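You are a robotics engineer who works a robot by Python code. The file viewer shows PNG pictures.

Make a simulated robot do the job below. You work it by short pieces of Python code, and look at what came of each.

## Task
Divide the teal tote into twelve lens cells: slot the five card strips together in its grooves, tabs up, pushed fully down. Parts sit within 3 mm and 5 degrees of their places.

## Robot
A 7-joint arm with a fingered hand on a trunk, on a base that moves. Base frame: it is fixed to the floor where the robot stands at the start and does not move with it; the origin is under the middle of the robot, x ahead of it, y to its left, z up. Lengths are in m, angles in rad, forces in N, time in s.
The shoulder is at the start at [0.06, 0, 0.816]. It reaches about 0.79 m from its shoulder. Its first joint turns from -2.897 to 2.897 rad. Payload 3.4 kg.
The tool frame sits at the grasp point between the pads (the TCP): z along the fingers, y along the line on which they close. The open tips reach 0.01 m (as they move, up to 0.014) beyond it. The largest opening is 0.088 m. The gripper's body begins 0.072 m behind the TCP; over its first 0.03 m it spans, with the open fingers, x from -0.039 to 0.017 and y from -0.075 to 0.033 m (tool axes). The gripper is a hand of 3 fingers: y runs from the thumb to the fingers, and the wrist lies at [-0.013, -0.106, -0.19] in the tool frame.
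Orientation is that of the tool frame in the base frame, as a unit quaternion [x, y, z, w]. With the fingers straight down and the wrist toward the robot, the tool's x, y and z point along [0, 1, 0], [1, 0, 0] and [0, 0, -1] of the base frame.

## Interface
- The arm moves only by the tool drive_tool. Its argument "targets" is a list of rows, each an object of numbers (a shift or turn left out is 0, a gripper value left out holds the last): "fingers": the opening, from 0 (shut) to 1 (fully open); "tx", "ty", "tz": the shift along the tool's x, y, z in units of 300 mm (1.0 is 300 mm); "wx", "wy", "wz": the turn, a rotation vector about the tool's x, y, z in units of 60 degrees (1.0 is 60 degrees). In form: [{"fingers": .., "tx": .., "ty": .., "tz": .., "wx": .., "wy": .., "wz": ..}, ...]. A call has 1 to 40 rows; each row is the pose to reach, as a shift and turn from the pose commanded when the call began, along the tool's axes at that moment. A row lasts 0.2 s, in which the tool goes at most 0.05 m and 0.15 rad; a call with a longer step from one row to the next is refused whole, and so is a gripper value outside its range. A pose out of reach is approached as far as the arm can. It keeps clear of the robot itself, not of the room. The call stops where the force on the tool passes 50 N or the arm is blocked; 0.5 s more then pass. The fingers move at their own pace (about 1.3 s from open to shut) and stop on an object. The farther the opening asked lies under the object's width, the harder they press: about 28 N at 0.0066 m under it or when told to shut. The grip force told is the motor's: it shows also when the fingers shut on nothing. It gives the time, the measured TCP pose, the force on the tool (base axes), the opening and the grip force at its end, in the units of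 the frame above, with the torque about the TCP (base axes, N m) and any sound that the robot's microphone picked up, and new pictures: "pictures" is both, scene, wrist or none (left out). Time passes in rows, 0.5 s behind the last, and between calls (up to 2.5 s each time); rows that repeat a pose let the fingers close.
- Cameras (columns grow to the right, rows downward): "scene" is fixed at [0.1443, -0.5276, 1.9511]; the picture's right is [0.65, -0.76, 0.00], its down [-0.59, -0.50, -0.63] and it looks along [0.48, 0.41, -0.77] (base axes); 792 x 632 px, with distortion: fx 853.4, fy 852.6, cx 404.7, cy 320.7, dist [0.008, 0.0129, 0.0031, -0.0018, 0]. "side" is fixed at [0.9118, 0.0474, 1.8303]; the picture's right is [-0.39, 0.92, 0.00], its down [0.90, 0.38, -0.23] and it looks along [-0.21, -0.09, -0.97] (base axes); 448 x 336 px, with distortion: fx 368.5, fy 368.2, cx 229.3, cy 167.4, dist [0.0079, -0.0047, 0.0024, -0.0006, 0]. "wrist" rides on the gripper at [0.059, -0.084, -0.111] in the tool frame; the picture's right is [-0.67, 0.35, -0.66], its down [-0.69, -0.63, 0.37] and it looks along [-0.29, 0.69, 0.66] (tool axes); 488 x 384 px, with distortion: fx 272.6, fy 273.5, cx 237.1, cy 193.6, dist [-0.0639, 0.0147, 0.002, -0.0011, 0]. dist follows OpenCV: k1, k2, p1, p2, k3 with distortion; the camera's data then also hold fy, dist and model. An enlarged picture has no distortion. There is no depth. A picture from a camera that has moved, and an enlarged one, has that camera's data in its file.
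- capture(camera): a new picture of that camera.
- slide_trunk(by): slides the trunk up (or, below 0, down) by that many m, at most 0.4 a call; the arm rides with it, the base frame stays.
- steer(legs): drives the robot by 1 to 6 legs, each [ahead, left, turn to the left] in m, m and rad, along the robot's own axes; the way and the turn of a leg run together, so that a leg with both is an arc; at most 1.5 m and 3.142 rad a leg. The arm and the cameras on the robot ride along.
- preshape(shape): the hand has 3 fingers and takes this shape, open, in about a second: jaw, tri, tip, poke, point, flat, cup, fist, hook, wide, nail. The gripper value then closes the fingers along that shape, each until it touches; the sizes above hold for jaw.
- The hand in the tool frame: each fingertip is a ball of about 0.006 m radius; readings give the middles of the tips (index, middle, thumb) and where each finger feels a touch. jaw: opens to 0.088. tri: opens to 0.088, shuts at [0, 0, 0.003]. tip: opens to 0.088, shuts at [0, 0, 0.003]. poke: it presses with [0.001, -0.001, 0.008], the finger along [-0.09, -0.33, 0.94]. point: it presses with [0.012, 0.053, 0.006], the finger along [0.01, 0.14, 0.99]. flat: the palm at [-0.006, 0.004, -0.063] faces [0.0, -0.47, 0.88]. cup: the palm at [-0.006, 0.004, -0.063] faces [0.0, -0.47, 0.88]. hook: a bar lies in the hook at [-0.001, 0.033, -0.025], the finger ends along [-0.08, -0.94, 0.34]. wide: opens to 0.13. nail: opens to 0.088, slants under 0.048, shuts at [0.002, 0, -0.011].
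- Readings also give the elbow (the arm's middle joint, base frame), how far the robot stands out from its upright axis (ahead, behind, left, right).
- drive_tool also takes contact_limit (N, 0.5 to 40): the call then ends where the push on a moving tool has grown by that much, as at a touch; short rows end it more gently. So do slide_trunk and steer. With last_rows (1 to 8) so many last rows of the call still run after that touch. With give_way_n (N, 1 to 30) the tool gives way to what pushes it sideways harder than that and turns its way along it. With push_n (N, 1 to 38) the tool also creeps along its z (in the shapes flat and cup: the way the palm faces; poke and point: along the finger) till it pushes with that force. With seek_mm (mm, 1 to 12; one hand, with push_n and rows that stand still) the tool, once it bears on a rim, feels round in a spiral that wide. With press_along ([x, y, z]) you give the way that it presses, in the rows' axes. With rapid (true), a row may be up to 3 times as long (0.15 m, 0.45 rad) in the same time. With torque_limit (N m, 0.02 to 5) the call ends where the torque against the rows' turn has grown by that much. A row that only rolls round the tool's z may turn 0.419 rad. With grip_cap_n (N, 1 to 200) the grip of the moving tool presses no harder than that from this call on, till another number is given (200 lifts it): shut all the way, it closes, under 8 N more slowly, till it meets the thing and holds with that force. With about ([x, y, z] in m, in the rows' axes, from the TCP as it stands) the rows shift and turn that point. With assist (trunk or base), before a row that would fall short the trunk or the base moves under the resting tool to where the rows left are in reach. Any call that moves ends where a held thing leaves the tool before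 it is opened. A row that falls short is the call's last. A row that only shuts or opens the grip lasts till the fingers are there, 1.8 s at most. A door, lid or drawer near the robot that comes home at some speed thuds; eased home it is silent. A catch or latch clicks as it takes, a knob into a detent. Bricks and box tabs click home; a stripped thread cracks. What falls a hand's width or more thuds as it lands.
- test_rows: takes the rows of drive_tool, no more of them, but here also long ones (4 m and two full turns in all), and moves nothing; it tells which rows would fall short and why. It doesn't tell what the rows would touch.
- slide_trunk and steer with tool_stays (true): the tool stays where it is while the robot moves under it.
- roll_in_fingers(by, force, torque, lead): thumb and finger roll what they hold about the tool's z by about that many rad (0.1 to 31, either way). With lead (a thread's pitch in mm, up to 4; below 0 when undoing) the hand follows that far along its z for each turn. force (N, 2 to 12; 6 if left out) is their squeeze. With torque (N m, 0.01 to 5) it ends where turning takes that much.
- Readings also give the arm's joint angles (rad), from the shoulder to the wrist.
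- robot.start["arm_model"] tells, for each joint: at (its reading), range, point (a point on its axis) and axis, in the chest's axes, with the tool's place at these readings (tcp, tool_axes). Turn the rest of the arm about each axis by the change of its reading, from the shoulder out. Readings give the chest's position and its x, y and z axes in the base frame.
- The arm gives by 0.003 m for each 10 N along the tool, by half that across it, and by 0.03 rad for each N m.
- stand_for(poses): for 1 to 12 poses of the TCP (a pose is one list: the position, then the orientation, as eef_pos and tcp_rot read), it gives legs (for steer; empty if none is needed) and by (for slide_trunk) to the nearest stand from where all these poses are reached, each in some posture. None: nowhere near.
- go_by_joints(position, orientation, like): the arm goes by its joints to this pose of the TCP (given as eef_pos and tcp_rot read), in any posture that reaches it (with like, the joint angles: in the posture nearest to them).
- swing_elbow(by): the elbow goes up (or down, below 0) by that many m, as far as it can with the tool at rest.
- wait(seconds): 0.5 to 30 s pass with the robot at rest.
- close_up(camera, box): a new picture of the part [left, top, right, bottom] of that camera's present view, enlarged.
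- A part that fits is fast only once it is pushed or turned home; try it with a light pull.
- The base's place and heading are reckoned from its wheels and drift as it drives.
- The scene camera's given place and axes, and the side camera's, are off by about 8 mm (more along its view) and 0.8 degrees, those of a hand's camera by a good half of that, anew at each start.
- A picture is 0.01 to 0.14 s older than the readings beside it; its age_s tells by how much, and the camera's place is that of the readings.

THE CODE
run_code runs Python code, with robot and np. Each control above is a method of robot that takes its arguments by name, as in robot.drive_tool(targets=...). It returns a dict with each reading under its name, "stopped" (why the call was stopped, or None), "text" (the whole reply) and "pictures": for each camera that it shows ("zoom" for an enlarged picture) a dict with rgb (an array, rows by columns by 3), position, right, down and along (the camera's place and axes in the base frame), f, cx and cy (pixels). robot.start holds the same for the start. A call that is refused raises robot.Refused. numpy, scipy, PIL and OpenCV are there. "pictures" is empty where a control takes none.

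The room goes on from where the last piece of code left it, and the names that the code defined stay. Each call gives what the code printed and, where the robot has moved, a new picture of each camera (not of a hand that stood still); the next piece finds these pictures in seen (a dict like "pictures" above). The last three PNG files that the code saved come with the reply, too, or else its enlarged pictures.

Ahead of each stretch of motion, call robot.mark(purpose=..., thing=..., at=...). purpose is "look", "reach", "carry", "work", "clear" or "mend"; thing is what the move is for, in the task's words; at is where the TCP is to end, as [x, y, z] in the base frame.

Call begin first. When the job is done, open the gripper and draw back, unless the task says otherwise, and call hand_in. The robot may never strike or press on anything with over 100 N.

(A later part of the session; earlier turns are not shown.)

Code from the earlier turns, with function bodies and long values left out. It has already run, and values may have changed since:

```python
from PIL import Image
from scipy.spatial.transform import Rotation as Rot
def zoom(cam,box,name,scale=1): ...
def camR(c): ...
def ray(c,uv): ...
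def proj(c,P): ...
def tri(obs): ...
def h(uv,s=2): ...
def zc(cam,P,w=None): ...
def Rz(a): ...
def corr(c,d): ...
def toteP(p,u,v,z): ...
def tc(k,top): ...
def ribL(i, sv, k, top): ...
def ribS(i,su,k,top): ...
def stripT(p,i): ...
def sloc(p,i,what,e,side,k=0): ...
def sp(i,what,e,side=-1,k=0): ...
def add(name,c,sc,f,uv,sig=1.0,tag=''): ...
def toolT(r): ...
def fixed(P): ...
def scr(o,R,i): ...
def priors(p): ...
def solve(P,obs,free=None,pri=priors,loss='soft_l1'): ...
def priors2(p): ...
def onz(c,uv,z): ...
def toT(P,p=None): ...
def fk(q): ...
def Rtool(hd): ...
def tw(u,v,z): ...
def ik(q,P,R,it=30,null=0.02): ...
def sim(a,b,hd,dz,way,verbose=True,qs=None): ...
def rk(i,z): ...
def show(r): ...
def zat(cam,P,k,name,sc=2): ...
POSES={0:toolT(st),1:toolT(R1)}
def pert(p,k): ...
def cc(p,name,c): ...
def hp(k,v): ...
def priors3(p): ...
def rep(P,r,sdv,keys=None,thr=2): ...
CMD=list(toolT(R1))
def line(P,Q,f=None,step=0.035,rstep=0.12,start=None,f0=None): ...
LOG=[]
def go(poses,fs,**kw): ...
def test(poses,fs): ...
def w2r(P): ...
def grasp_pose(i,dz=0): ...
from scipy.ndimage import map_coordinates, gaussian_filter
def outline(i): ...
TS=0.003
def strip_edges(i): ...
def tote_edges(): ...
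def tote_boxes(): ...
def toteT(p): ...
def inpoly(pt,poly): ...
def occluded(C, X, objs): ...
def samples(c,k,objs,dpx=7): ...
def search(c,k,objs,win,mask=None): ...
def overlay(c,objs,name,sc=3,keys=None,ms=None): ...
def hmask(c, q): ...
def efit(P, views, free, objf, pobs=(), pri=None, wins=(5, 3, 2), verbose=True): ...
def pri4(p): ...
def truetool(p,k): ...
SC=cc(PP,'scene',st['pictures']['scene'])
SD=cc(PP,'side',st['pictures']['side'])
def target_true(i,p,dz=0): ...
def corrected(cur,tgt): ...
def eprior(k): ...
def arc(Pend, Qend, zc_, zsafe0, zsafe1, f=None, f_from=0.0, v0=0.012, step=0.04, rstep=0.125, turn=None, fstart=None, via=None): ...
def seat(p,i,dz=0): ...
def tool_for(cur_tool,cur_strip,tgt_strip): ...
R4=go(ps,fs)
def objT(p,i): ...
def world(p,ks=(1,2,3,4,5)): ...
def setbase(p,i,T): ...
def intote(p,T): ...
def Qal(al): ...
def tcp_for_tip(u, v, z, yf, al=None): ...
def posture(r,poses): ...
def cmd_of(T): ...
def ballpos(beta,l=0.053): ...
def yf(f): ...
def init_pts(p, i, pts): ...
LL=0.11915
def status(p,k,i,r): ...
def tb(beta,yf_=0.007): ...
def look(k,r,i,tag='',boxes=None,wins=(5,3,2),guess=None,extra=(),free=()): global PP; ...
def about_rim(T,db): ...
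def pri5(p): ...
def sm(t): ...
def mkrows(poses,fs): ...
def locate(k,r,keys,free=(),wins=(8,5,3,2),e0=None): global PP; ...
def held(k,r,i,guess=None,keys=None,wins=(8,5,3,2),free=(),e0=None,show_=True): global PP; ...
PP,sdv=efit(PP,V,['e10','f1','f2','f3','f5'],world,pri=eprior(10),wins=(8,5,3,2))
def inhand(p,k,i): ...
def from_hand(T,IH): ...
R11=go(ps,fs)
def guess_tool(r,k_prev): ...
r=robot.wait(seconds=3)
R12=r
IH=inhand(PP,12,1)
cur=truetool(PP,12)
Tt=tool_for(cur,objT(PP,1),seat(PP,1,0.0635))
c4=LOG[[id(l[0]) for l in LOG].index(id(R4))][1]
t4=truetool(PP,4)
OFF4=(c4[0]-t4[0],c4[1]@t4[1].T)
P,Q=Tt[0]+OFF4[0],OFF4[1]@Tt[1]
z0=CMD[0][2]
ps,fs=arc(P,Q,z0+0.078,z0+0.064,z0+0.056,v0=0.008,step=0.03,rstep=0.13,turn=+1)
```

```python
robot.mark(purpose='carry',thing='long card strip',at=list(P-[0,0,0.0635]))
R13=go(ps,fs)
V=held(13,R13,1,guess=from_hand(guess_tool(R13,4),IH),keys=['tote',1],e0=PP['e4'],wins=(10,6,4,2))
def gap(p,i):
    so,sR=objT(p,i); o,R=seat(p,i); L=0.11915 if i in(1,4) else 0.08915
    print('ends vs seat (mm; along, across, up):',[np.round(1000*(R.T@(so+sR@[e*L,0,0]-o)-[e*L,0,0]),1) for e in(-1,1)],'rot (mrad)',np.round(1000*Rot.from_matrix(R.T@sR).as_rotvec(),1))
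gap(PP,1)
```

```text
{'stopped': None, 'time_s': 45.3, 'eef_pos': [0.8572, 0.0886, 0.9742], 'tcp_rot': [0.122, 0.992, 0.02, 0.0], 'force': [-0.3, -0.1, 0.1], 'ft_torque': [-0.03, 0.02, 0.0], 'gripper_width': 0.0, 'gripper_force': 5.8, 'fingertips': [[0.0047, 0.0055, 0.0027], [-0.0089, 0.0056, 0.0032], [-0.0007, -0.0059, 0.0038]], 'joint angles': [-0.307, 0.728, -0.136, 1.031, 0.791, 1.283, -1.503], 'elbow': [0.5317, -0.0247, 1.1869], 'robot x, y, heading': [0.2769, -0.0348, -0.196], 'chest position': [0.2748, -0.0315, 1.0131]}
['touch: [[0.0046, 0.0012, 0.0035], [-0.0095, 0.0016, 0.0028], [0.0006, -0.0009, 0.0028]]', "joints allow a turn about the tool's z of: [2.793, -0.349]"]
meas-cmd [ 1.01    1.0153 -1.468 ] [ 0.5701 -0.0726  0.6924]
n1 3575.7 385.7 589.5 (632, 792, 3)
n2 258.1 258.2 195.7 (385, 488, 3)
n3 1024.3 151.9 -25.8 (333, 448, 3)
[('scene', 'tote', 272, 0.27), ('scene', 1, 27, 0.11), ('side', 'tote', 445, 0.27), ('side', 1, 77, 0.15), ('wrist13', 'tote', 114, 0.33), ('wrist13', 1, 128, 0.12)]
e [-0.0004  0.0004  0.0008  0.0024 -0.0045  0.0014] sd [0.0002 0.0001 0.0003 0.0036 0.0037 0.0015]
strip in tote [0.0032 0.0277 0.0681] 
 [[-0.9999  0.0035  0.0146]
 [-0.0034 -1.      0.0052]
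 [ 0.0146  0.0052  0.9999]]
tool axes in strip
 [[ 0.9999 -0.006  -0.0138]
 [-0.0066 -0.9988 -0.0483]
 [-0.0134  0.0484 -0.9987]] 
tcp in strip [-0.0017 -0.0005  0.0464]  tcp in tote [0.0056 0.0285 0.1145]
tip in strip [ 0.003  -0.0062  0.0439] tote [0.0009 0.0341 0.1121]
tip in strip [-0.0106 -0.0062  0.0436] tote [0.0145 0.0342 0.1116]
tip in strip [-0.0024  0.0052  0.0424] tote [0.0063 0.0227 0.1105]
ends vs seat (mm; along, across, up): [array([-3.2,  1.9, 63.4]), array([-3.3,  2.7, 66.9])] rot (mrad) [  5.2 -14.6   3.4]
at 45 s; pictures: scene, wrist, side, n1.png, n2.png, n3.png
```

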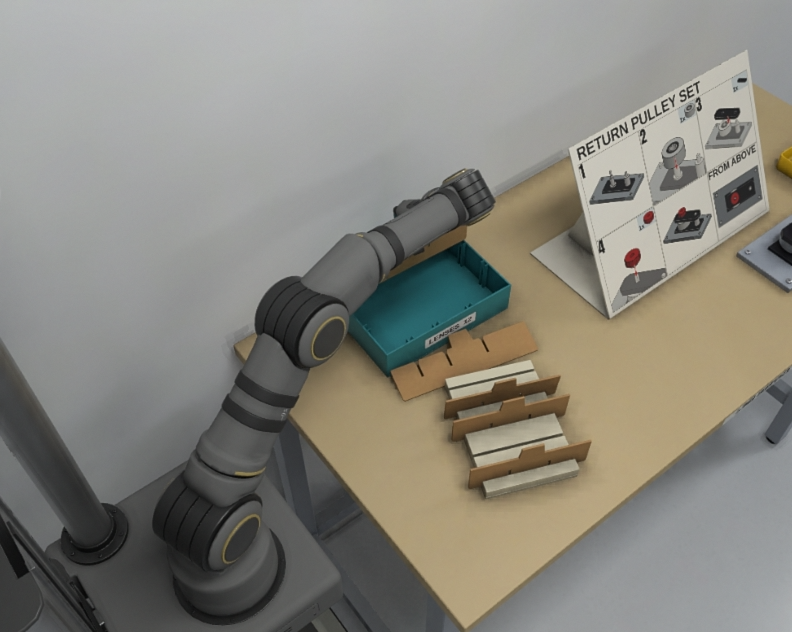

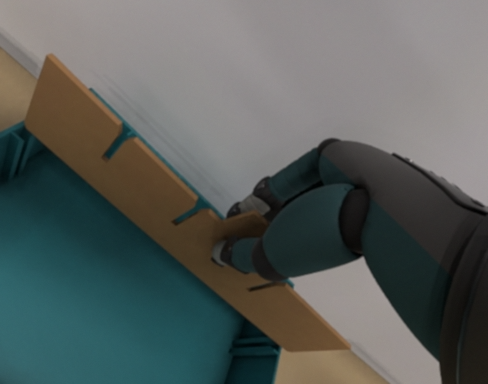

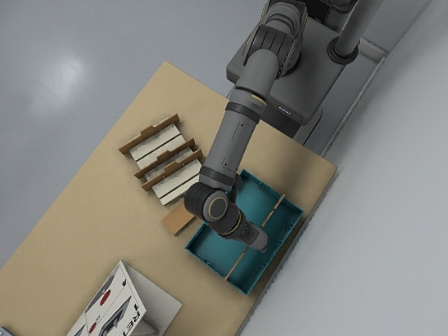

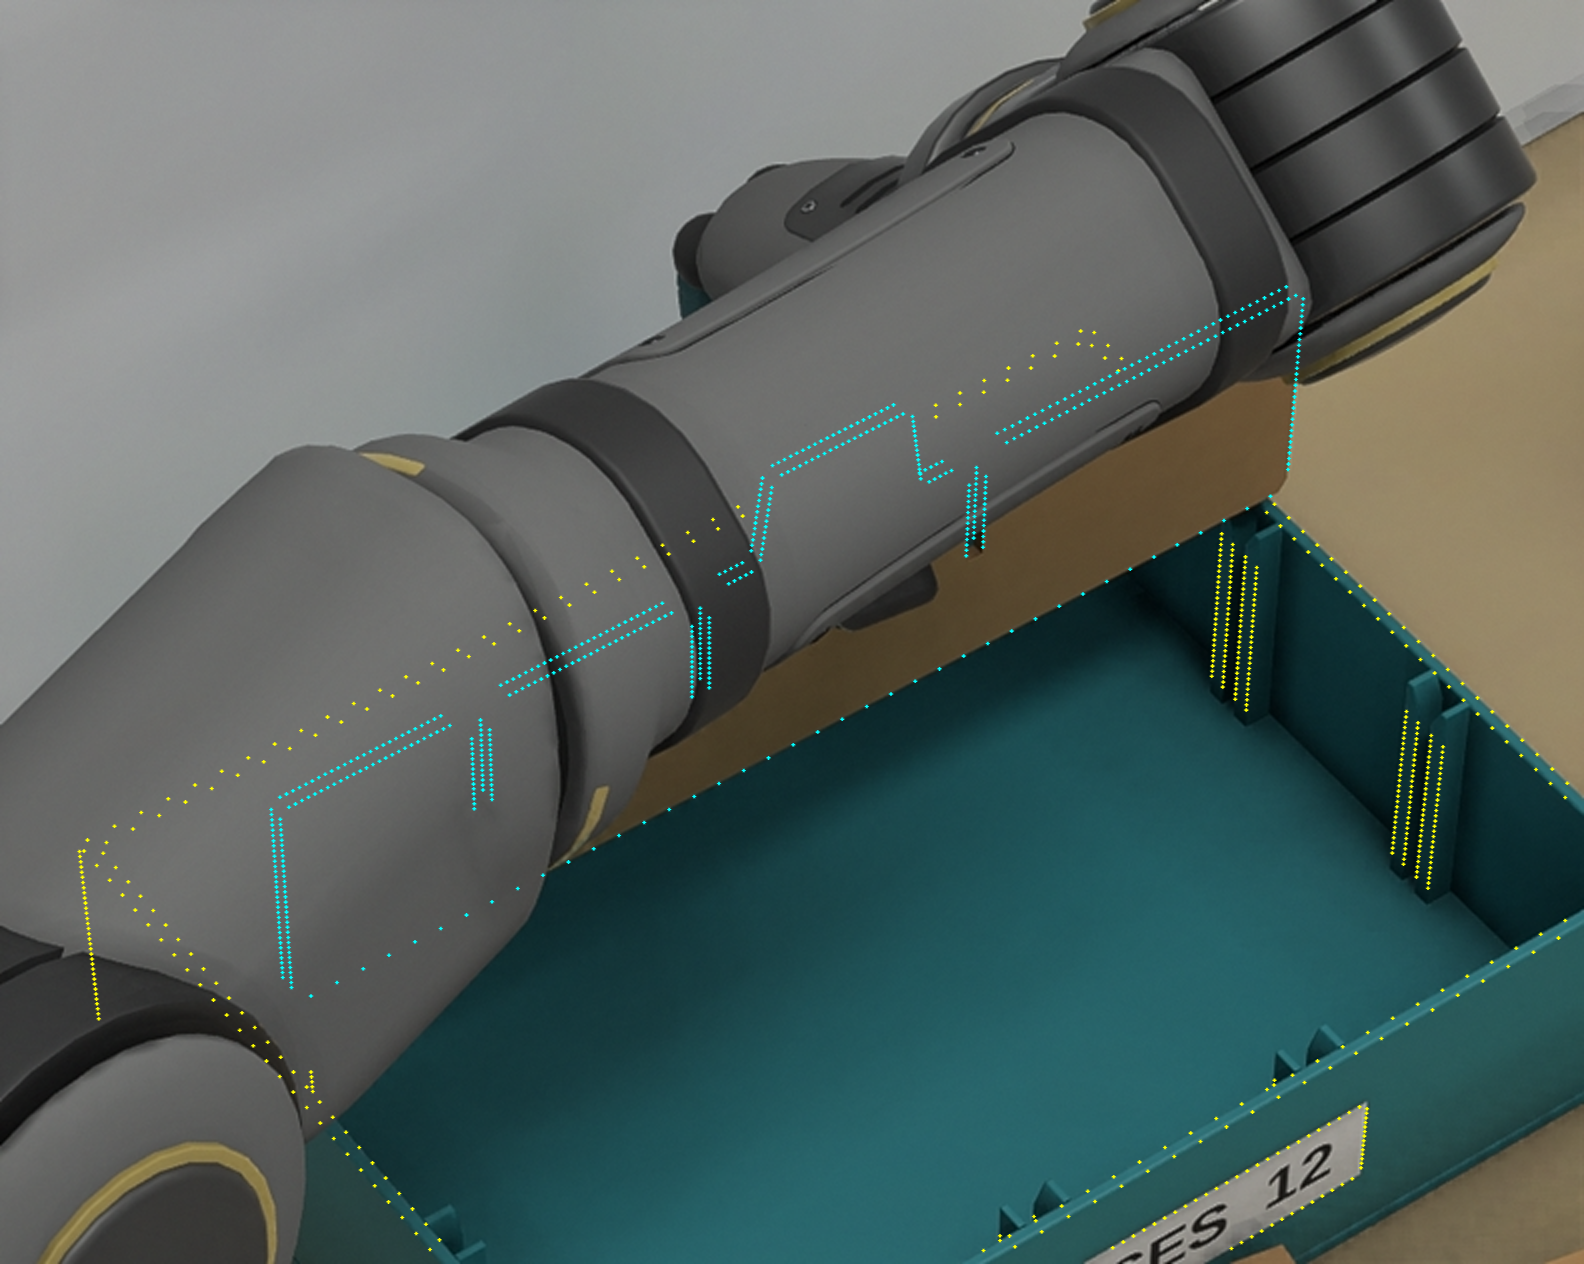

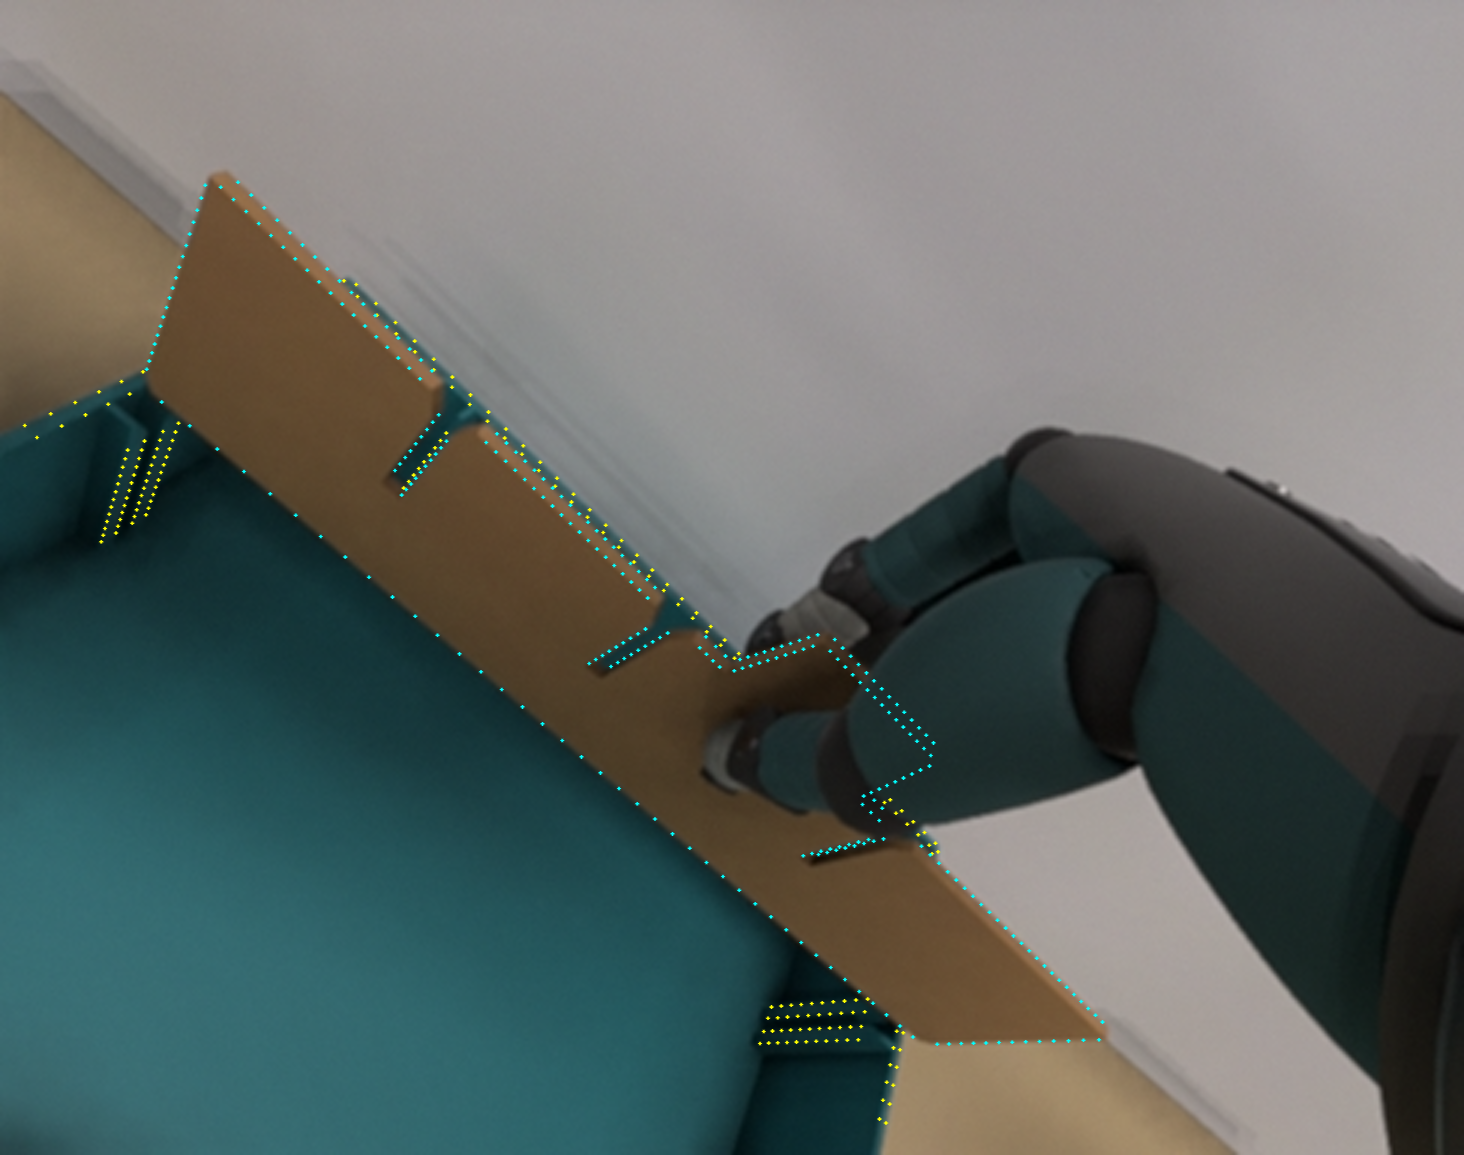

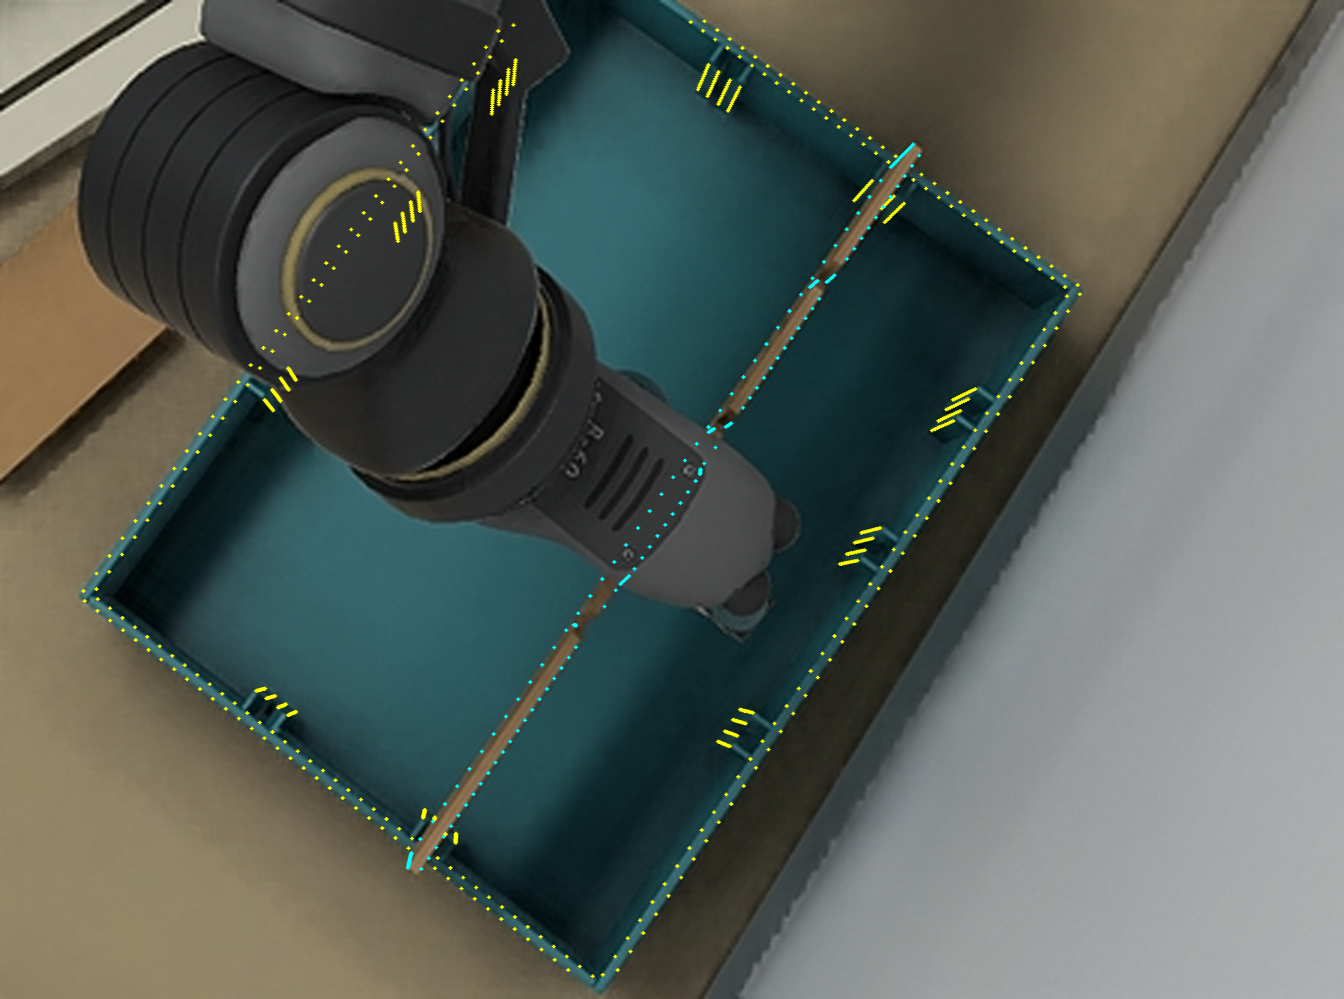

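```python
def fine(k,i,free=('tp',),wins=(6,4,3,2),others=()):
    global PP
    so,sR=objT(PP,i); L=0.11915 if i in(1,4) else 0.08915; V=[]; ks=['tote',i]+list(others)
    wc=cc(PP,'wrist%d'%k,robot.capture(camera='wrist')['pictures']['wrist'])
    for e in (-1,1):
        X=so+sR@[e*(L-0.012),0,0.01]
        V.append(('side',robot.close_up(camera='side',box=zc('side',proj(SD,X)[0],6))['pictures']['zoom'],ks,1.0))
        V.append(('scene',robot.close_up(camera='scene',box=zc('scene',proj(SC,X)[0],6))['pictures']['zoom'],ks,1.5))
        u=proj(wc,X)[0]; u=np.clip(u,[95,75],[393,309])
        V.append(('wrist%d'%k,robot.close_up(camera='wrist',box=zc('wrist',u,2.6))['pictures']['zoom'],ks,1.5))
    V.append(('side',robot.close_up(camera='side',box=zc('side',proj(SD,toteT(PP)[0])[0],2.5))['pictures']['zoom'],ks,1.2))
    V.append(('scene',robot.close_up(camera='scene',box=zc('scene',(425,315),4.5))['pictures']['zoom'],ks,1.5))
    V.append(('wrist%d'%k,robot.close_up(camera='wrist',box=[0,0,350,384])['pictures']['zoom'],ks,1.2))
    setbase(PP,i,objT(PP,i))
    PP,sdv=efit(PP,V,['e%d'%k,'f%d'%i]+list(free),world,pri=lambda p:np.r_[eprior(k)(p),p['f%d'%i]/[.02,.02,.02,.3,.3,.3]],wins=wins)
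    print('tp',PP['tp'],'e',PP['e%d'%k],'sd',sdv['f%d'%i]); gap(PP,i)
    o,R=truetool(PP,k); so,sR=objT(PP,i); print('tcp in strip',sR.T@(o-so),'\n',sR.T@R)
    ims=[]
    for n_,c,_,_ in V[:6]:
        overlay(cc(PP,n_,c),world(PP),'tmp',2,['tote',i]); ims.append(Image.open('tmp.png').resize((896,690)))
    for j,nm in enumerate(('side','scene','wrist')):
        im=Image.new('RGB',(1792,690)); im.paste(ims[j],(0,0)); im.paste(ims[j+3],(896,0)); im.save('fine_%s.png'%nm)
    return V
V=fine(13,1)
```

```text
[('side', 'tote', 236, 0.28), ('side', 1, 56, 0.17), ('scene', 'tote', 213, 0.37), ('scene', 1, 32, 0.08), ('wrist13', 'tote', 67, 0.3), ('wrist13', 1, 90, 0.21), ('side', 'tote', 233, 0.27), ('side', 1, 71, 0.07), ('scene', 'tote', 58, 0.33), ('wrist13', 'tote', 127, 0.45), ('wrist13', 1, 166, 0.23), ('side', 'tote', 408, 0.35), ('side', 1, 69, 0.36), ('scene', 'tote', 427, 0.23), ('scene', 1, 10, 0.06), ('wrist13', 'tote', 114, 0.38), ('wrist13', 1, 128, 0.13)]
tp [ 0.844   0.0629 -0.2399] e [-0.0005  0.0006  0.0004  0.0024 -0.0043  0.0013] sd [0.0001 0.0001 0.0002 0.0013 0.0016 0.0004]
ends vs seat (mm; along, across, up): [array([-3.4,  1.9, 63.1]), array([-3.4,  2.5, 66.6])] rot (mrad) [  4.2 -14.5   2.6]
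tcp in strip [-0.0014 -0.0006  0.0463] 
 [[ 0.9999 -0.0054 -0.0134]
 [-0.0061 -0.9989 -0.0472]
 [-0.0131  0.0473 -0.9988]]
at 45 s; pictures: fine_side.png, fine_scene.png, fine_wrist.png
```

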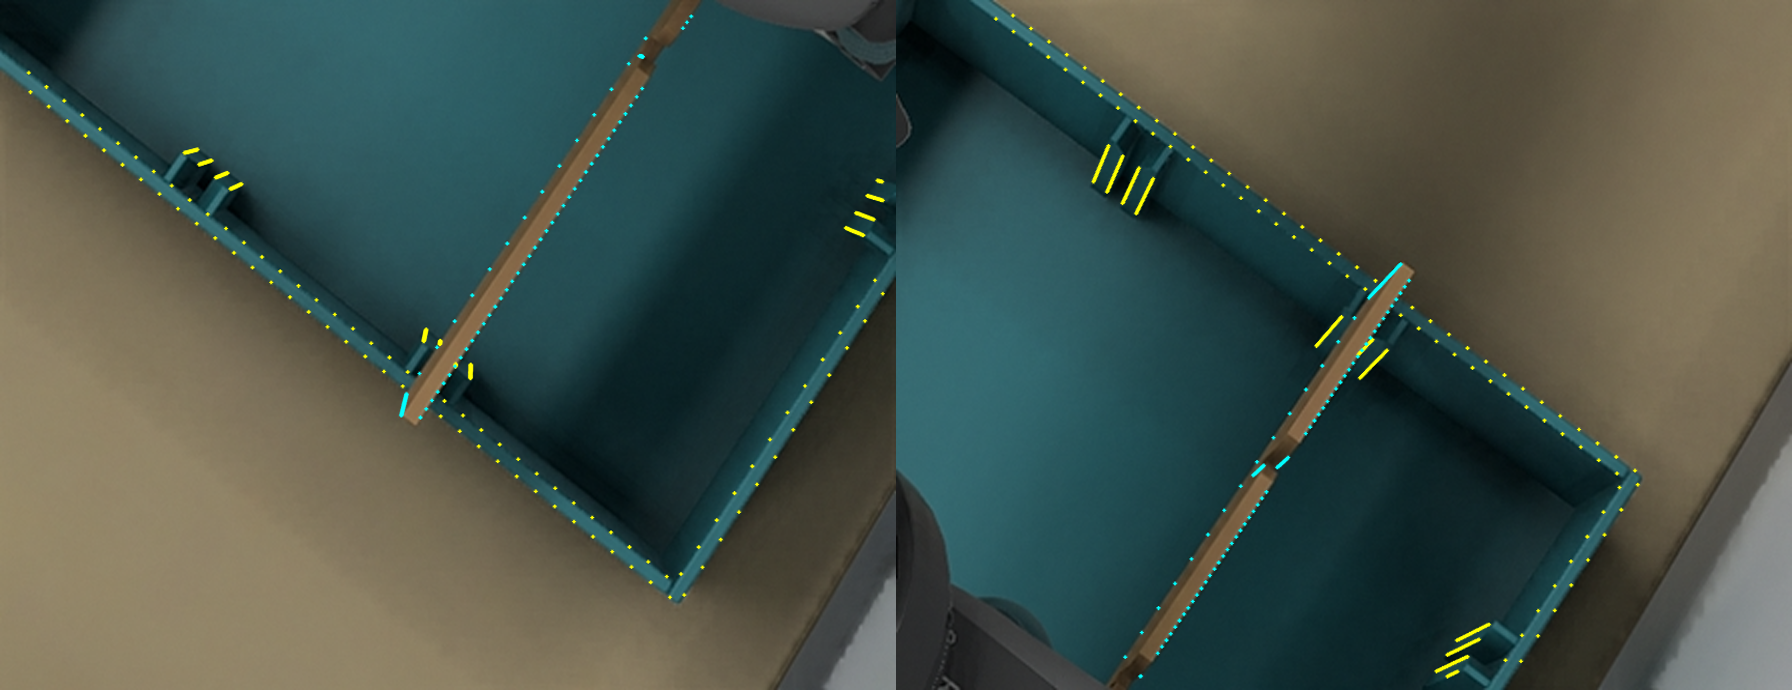

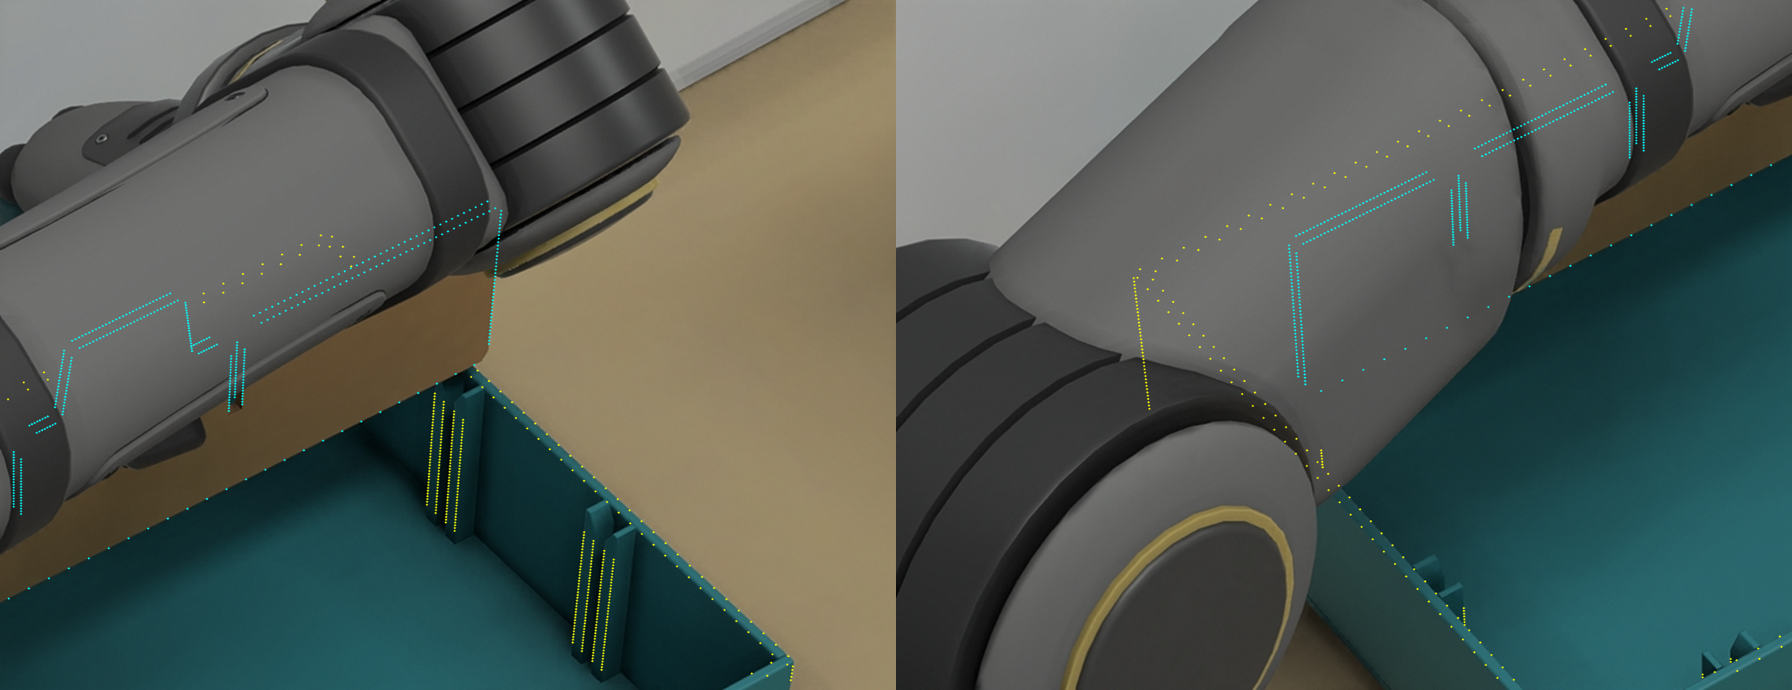

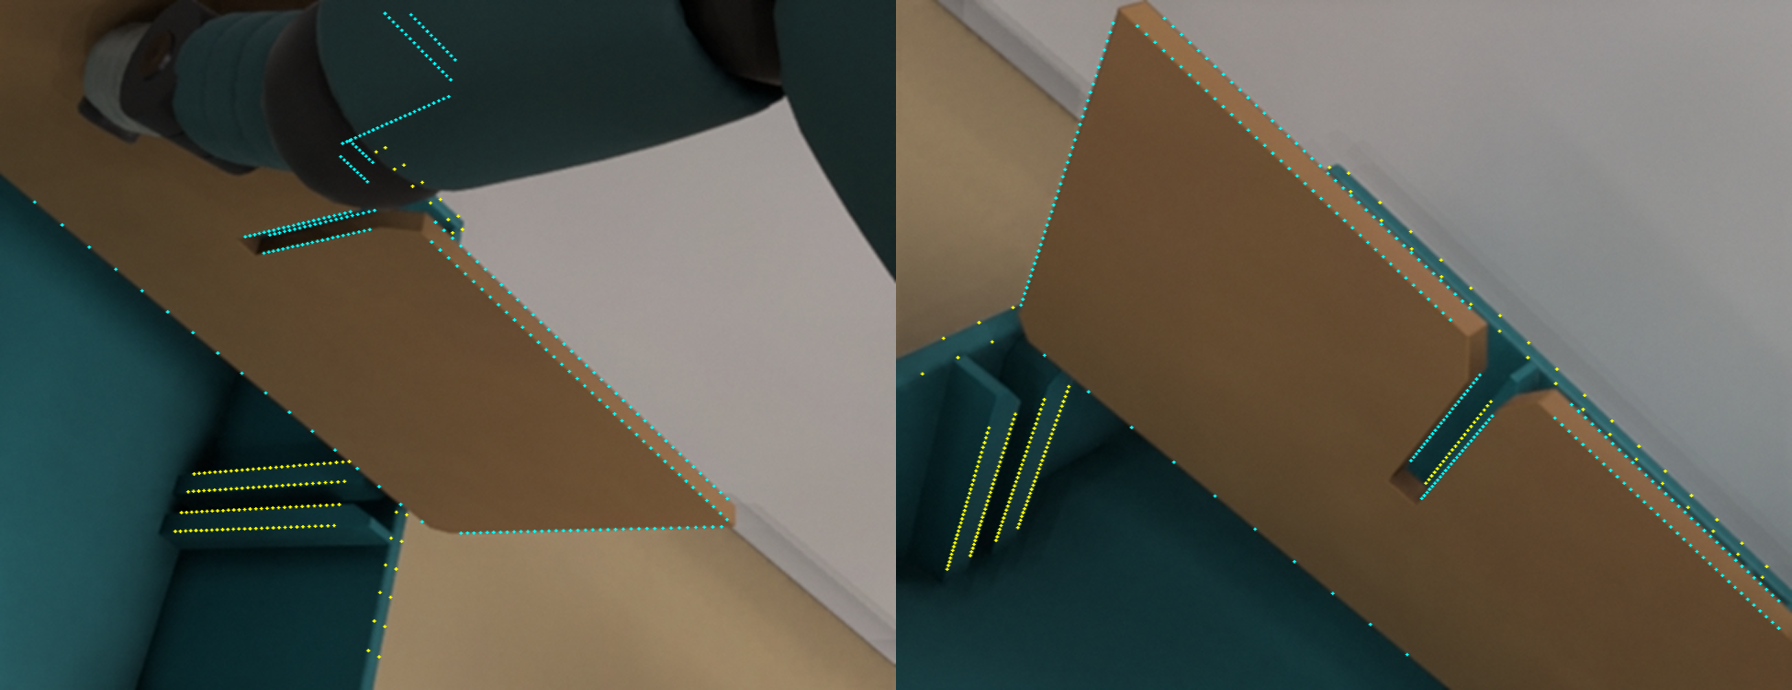

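```python
def aim(k,i,dz):
    cur=truetool(PP,k); return corrected(cur,tool_for(cur,objT(PP,i),seat(PP,i,dz)))
IH=inhand(PP,13,1)
P,Q=aim(13,1,0.058)
ps,fs=line(P,Q,0.0,step=0.004); print(len(ps))
R14=go(ps,fs)
def setguess(k,r,i,kprev):
    IH=inhand(PP,kprev,i); POSES[k]=toolT(r); PP['e%d'%k]=PP['e%d'%kprev].copy(); setbase(PP,i,from_hand(truetool(PP,k),IH))
setguess(14,R14,1,13); V=fine(14,1,wins=(10,6,4,2))
```

```text
3
{'stopped': None, 'time_s': 46.4, 'eef_pos': [0.8528, 0.0918, 0.9697], 'tcp_rot': [0.122, 0.992, 0.022, 0.007], 'force': [-0.8, 0.3, -0.8], 'ft_torque': [0.0, 0.03, -0.01], 'gripper_width': 0.0, 'gripper_force': 5.4, 'fingertips': [[0.0047, 0.0055, 0.0027], [-0.0089, 0.0056, 0.0032], [-0.0007, -0.0059, 0.0038]], 'joint angles': [-0.312, 0.698, -0.129, 1.107, 0.798, 1.236, -1.539], 'elbow': [0.5256, -0.0252, 1.1892], 'robot x, y, heading': [0.2769, -0.0348, -0.196], 'chest position': [0.2747, -0.0315, 1.0131]}
['touch: [[0.0051, 0.001, 0.0032], [-0.0098, 0.0015, 0.0034], [0.0001, -0.0023, 0.0028]]', "joints allow a turn about the tool's z of: [2.793, -0.349]"]
meas-cmd [0.0605 1.3291 0.8646] [2.2024 0.5959 3.0189]
[('side', 'tote', 257, 0.29), ('side', 1, 60, 0.18), ('scene', 'tote', 218, 0.4), ('scene', 1, 11, 0.06), ('wrist14', 'tote', 65, 0.33), ('wrist14', 1, 49, 0.07), ('side', 'tote', 233, 0.24), ('side', 1, 66, 0.11), ('scene', 'tote', 61, 0.26), ('wrist14', 'tote', 116, 0.39), ('wrist14', 1, 103, 0.12), ('side', 'tote', 408, 0.32), ('side', 1, 62, 0.37), ('scene', 'tote', 428, 0.23), ('scene', 1, 4, 0.37), ('wrist14', 'tote', 110, 0.27), ('wrist14', 1, 61, 0.32)]
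tp [ 0.844   0.0629 -0.2399] e [ 0.0004  0.0007  0.0002  0.0043 -0.0024  0.001 ] sd [0.0001 0.0001 0.0003 0.0018 0.0019 0.0005]
ends vs seat (mm; along, across, up): [array([ 1.1,  0. , 60.4]), array([ 1.1,  1.1, 60.9])] rot (mrad) [-1.3 -2.3  4.6]
tcp in strip [-0.0022 -0.0017  0.0458] 
 [[ 0.9999 -0.0081 -0.0125]
 [-0.0087 -0.9988 -0.0488]
 [-0.0121  0.0489 -0.9987]]
at 46 s; pictures: scene, wrist, side, fine_side.png, fine_scene.png, fine_wrist.png
```

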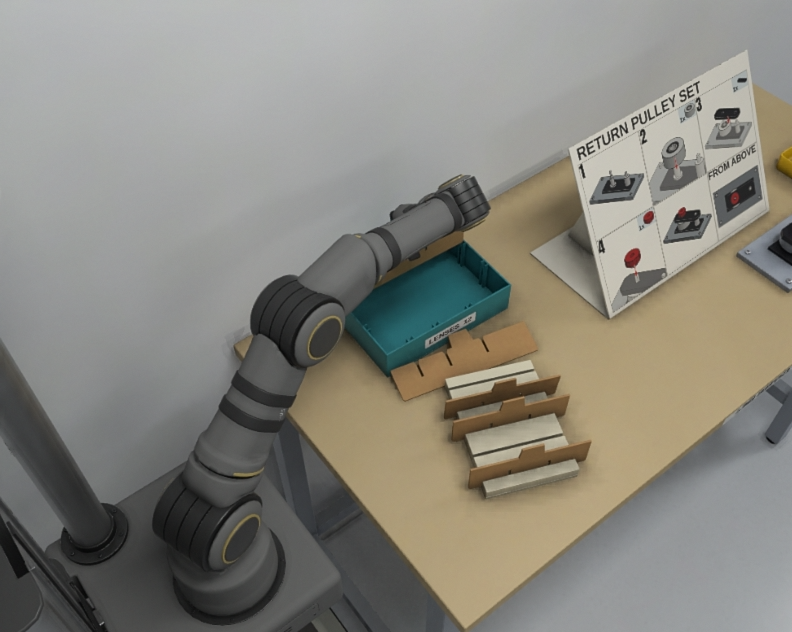

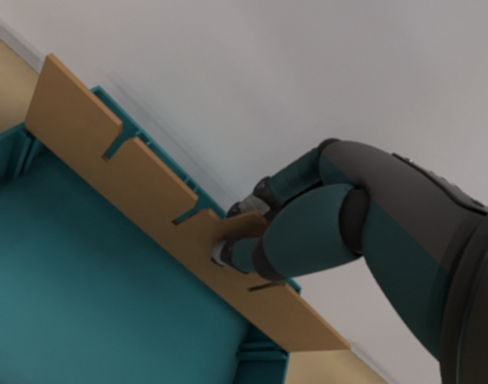

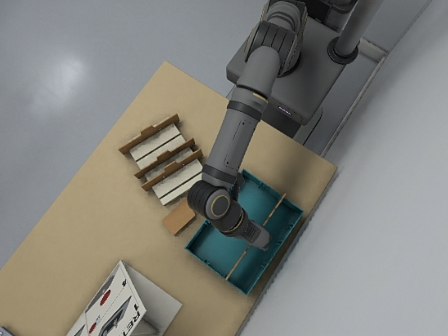

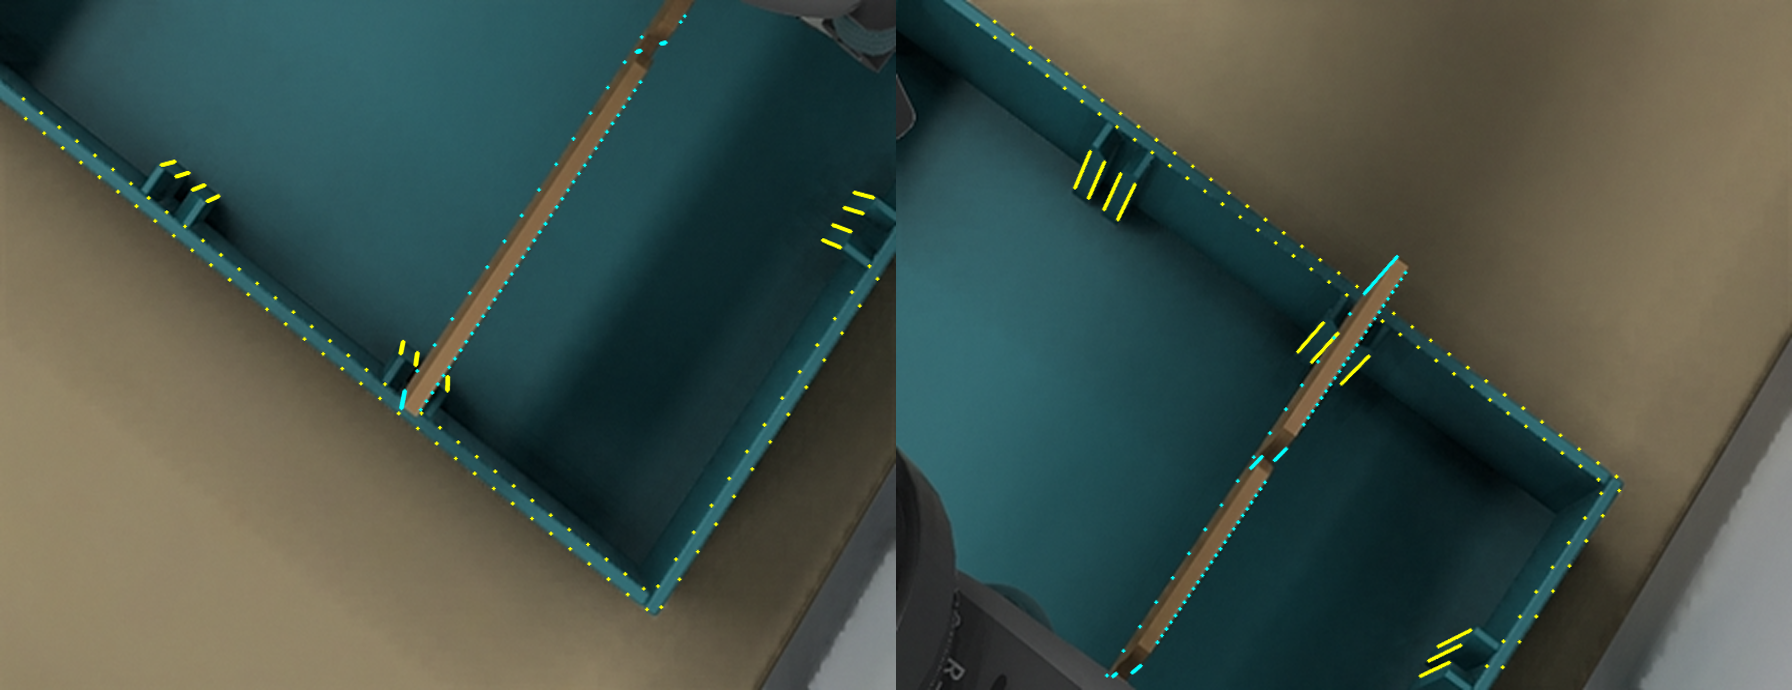

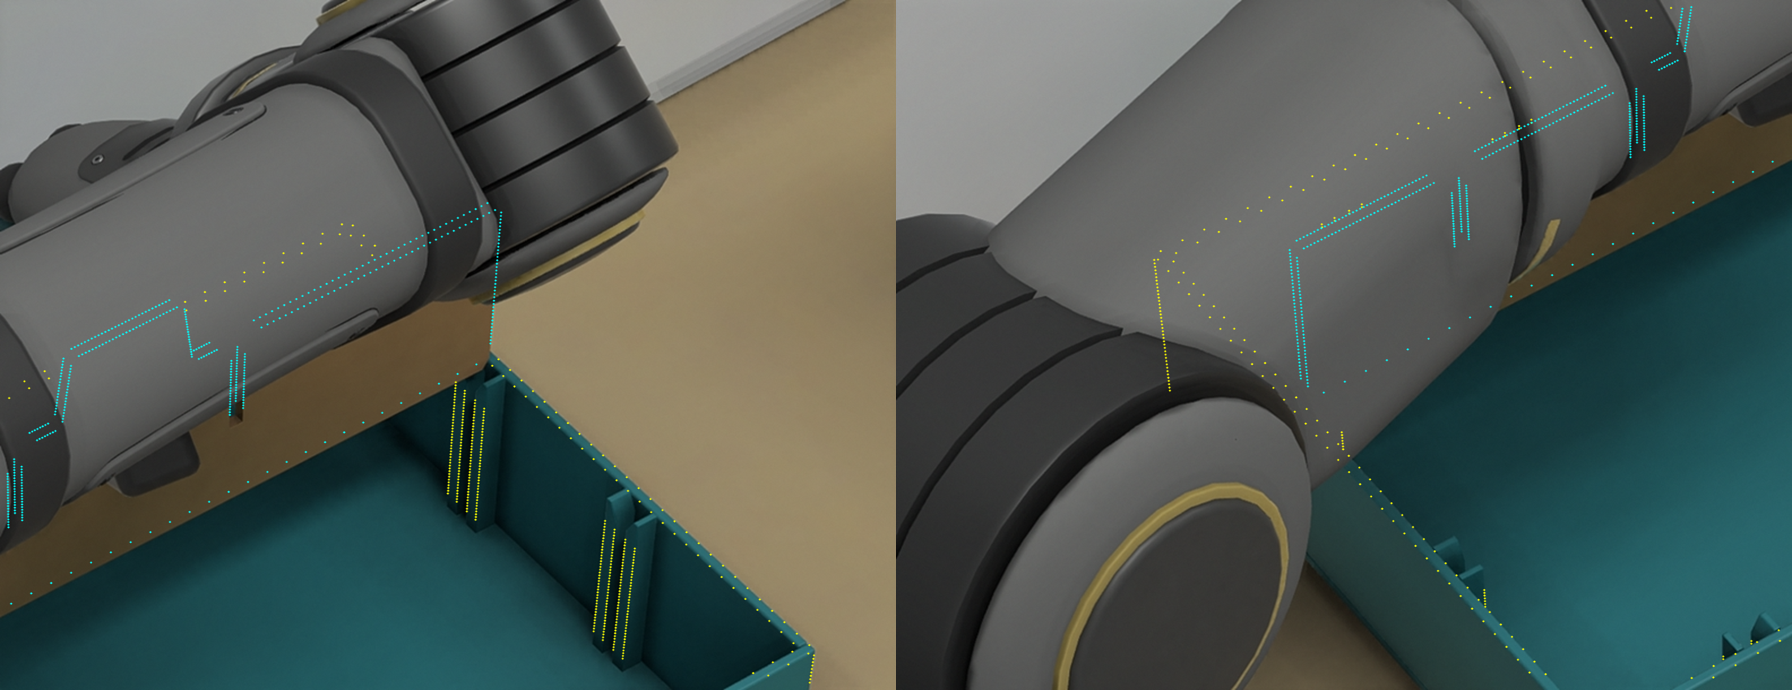

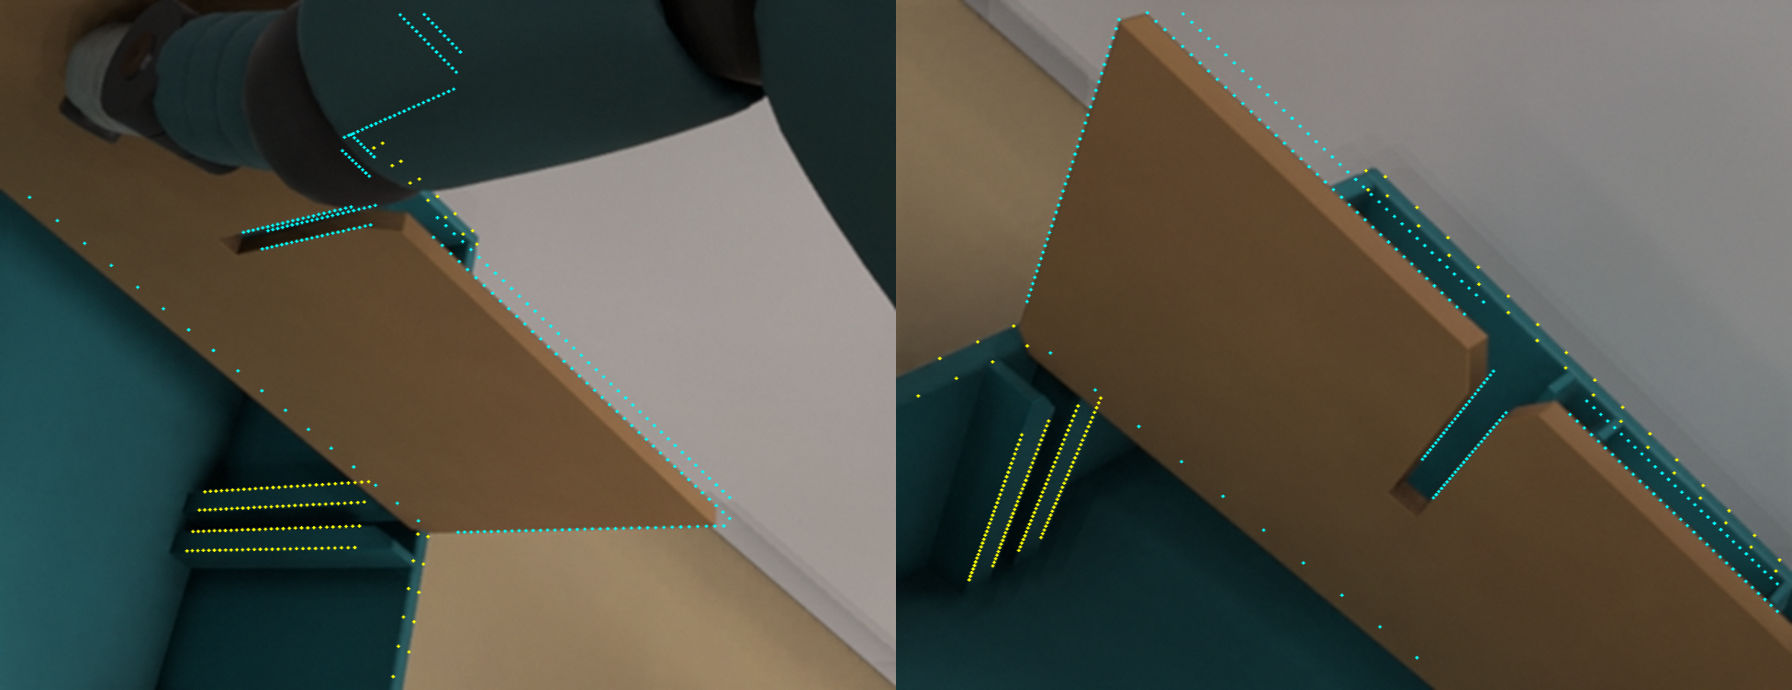

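```python
def samples(c,k,objs,dpx=7):
    o,R=objs[k]; C=c['position']; out=[]
    for a,b,n1,n2,w in (tote_edges() if k=='tote' else strip_edges(k)):
        m=o+R@((a+b)/2); v=C-m; v/=np.linalg.norm(v); f1,f2=(R@n1)@v,(R@n2)@v
        if max(f1,f2)<0.02: continue
        if min(f1,f2)>0 and min(f1,f2)*TS*c['f']/np.linalg.norm(C-m)<2.5 and k!='tote': continue
        ln=np.linalg.norm(b-a); n=int(np.clip(ln*c['f']/np.linalg.norm(C-m)/dpx,2,40)); e=min(0.2,0.002/ln)
        for s in np.linspace(e,1-e,n): out.append(np.r_[a+(b-a)*s,(b-a)/ln,w,min(f1,f2)>0,n1+n2])
    out=np.array(out); X=o+out[:,:3]@R.T
    ok=((X-C)@c['along'])>0.03; out=out[ok];X=X[ok]
    uv=proj(c,X); Hh,Ww=c['rgb'].shape[:2]
    ok=(uv[:,0]>6)&(uv[:,0]<Ww-7)&(uv[:,1]>6)&(uv[:,1]<Hh-7); out=out[ok];X=X[ok]
    if len(out): out=out[~occluded(C,X,objs)]
    return out
def search(c,k,objs,win,mask=None):
    S=samples(c,k,objs)
    if len(S) and k!='tote' and win>4.6: S=S[S[:,7]==0]
    if len(S)==0: return None
    o,R=objs[k]; X=o+S[:,:3]@R.T; uv=proj(c,X); tg=proj(c,X+S[:,3:6]@R.T*0.0005)-uv; tg/=np.linalg.norm(tg,axis=1)[:,None]; nm=np.stack([-tg[:,1],tg[:,0]],1)
    nm*=np.sign(((proj(c,X+S[:,8:11]@R.T*0.0005)-uv)*nm).sum(1)+1e-9)[:,None]
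    im=c['rgb'].astype(float); ts=np.arange(-win-3,win+3.01,0.25); al=np.arange(-2,2.1,1)
    pts=uv[:,None,None,:]+ts[None,:,None,None]*nm[:,None,None,:]+al[None,None,:,None]*tg[:,None,None,:]
    pr=np.stack([map_coordinates(im[...,ch],[pts[...,1],pts[...,0]],order=1,mode='nearest').mean(2) for ch in range(3)],-1)
    pr=gaussian_filter(pr,(0,2,0),mode='nearest'); g=np.linalg.norm(np.gradient(pr,axis=1),axis=2)*4
    pk=(g>np.roll(g,1,1))&(g>=np.roll(g,-1,1)); sc=np.sqrt(g)*pk*np.exp(-0.5*(ts/(0.7*win))**2)*(np.abs(ts)<=win)
    br=(pr[...,0]>1.2*pr[...,1])&(pr[...,0]>1.5*pr[...,2]); teal=(pr[...,1]>1.35*pr[...,0])
    bi,bo=np.roll(br,8,1),np.roll(br,-8,1); cr=(S[:,7]>0)[:,None]
    if k!='tote': sc=sc*np.where(cr,bi&bo,bi*np.where(bo,0.4,1.0))
    else: sc=sc*(np.roll(teal,8,1)|np.roll(teal,-8,1))*~(bi|bo)
    j=np.clip(sc.argmax(1),1,len(ts)-2); ii=np.arange(len(S)); gm=g[ii,j]; den=g[ii,j-1]-2*gm+g[ii,j+1]
    off=ts[j]+0.25*np.clip(0.5*(g[ii,j-1]-g[ii,j+1])/(den-1e-9),-1,1); ok=(sc.max(1)>0)&(gm>3.5)
    q=uv+nm*off[:,None]
    if mask is not None: ok&=~mask(c,q)
    return dict(X=S[ok,:3],q=q[ok],n=nm[ok],w=S[ok,6]*np.clip(gm[ok]/12,0.3,1))
PP['e14']=np.array([0.0004,0.0007,0.0002,0.0043,-0.0024,0.001]); setbase(PP,1,from_hand(truetool(PP,14),IH))
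V=fine(14,1,wins=(10,6,4,2))
```

```text
[('side', 'tote', 251, 0.27), ('side', 1, 51, 0.21), ('scene', 'tote', 208, 0.42), ('scene', 1, 19, 0.05), ('wrist14', 'tote', 65, 0.39), ('wrist14', 1, 90, 0.22), ('side', 'tote', 238, 0.27), ('side', 1, 60, 0.09), ('scene', 'tote', 49, 0.21), ('wrist14', 'tote', 118, 0.35), ('wrist14', 1, 161, 0.28), ('side', 'tote', 370, 0.32), ('side', 1, 58, 0.35), ('scene', 'tote', 415, 0.24), ('scene', 1, 9, 0.14), ('wrist14', 'tote', 104, 0.24), ('wrist14', 1, 123, 0.19)]
tp [ 0.844   0.0629 -0.2399] e [ 0.0004  0.0008  0.0002  0.0033 -0.0023  0.0011] sd [0.0001 0.0001 0.0002 0.0016 0.0017 0.0005]
ends vs seat (mm; along, across, up): [array([ 1.1,  0. , 57.1]), array([ 1.1,  1.1, 57.7])] rot (mrad) [-0.3 -2.2  4.6]
tcp in strip [-0.0022 -0.0017  0.0491] 
 [[ 0.9999 -0.0081 -0.0125]
 [-0.0087 -0.9988 -0.0488]
 [-0.0121  0.0489 -0.9987]]
at 46 s; pictures: fine_side.png, fine_scene.png, fine_wrist.png
```

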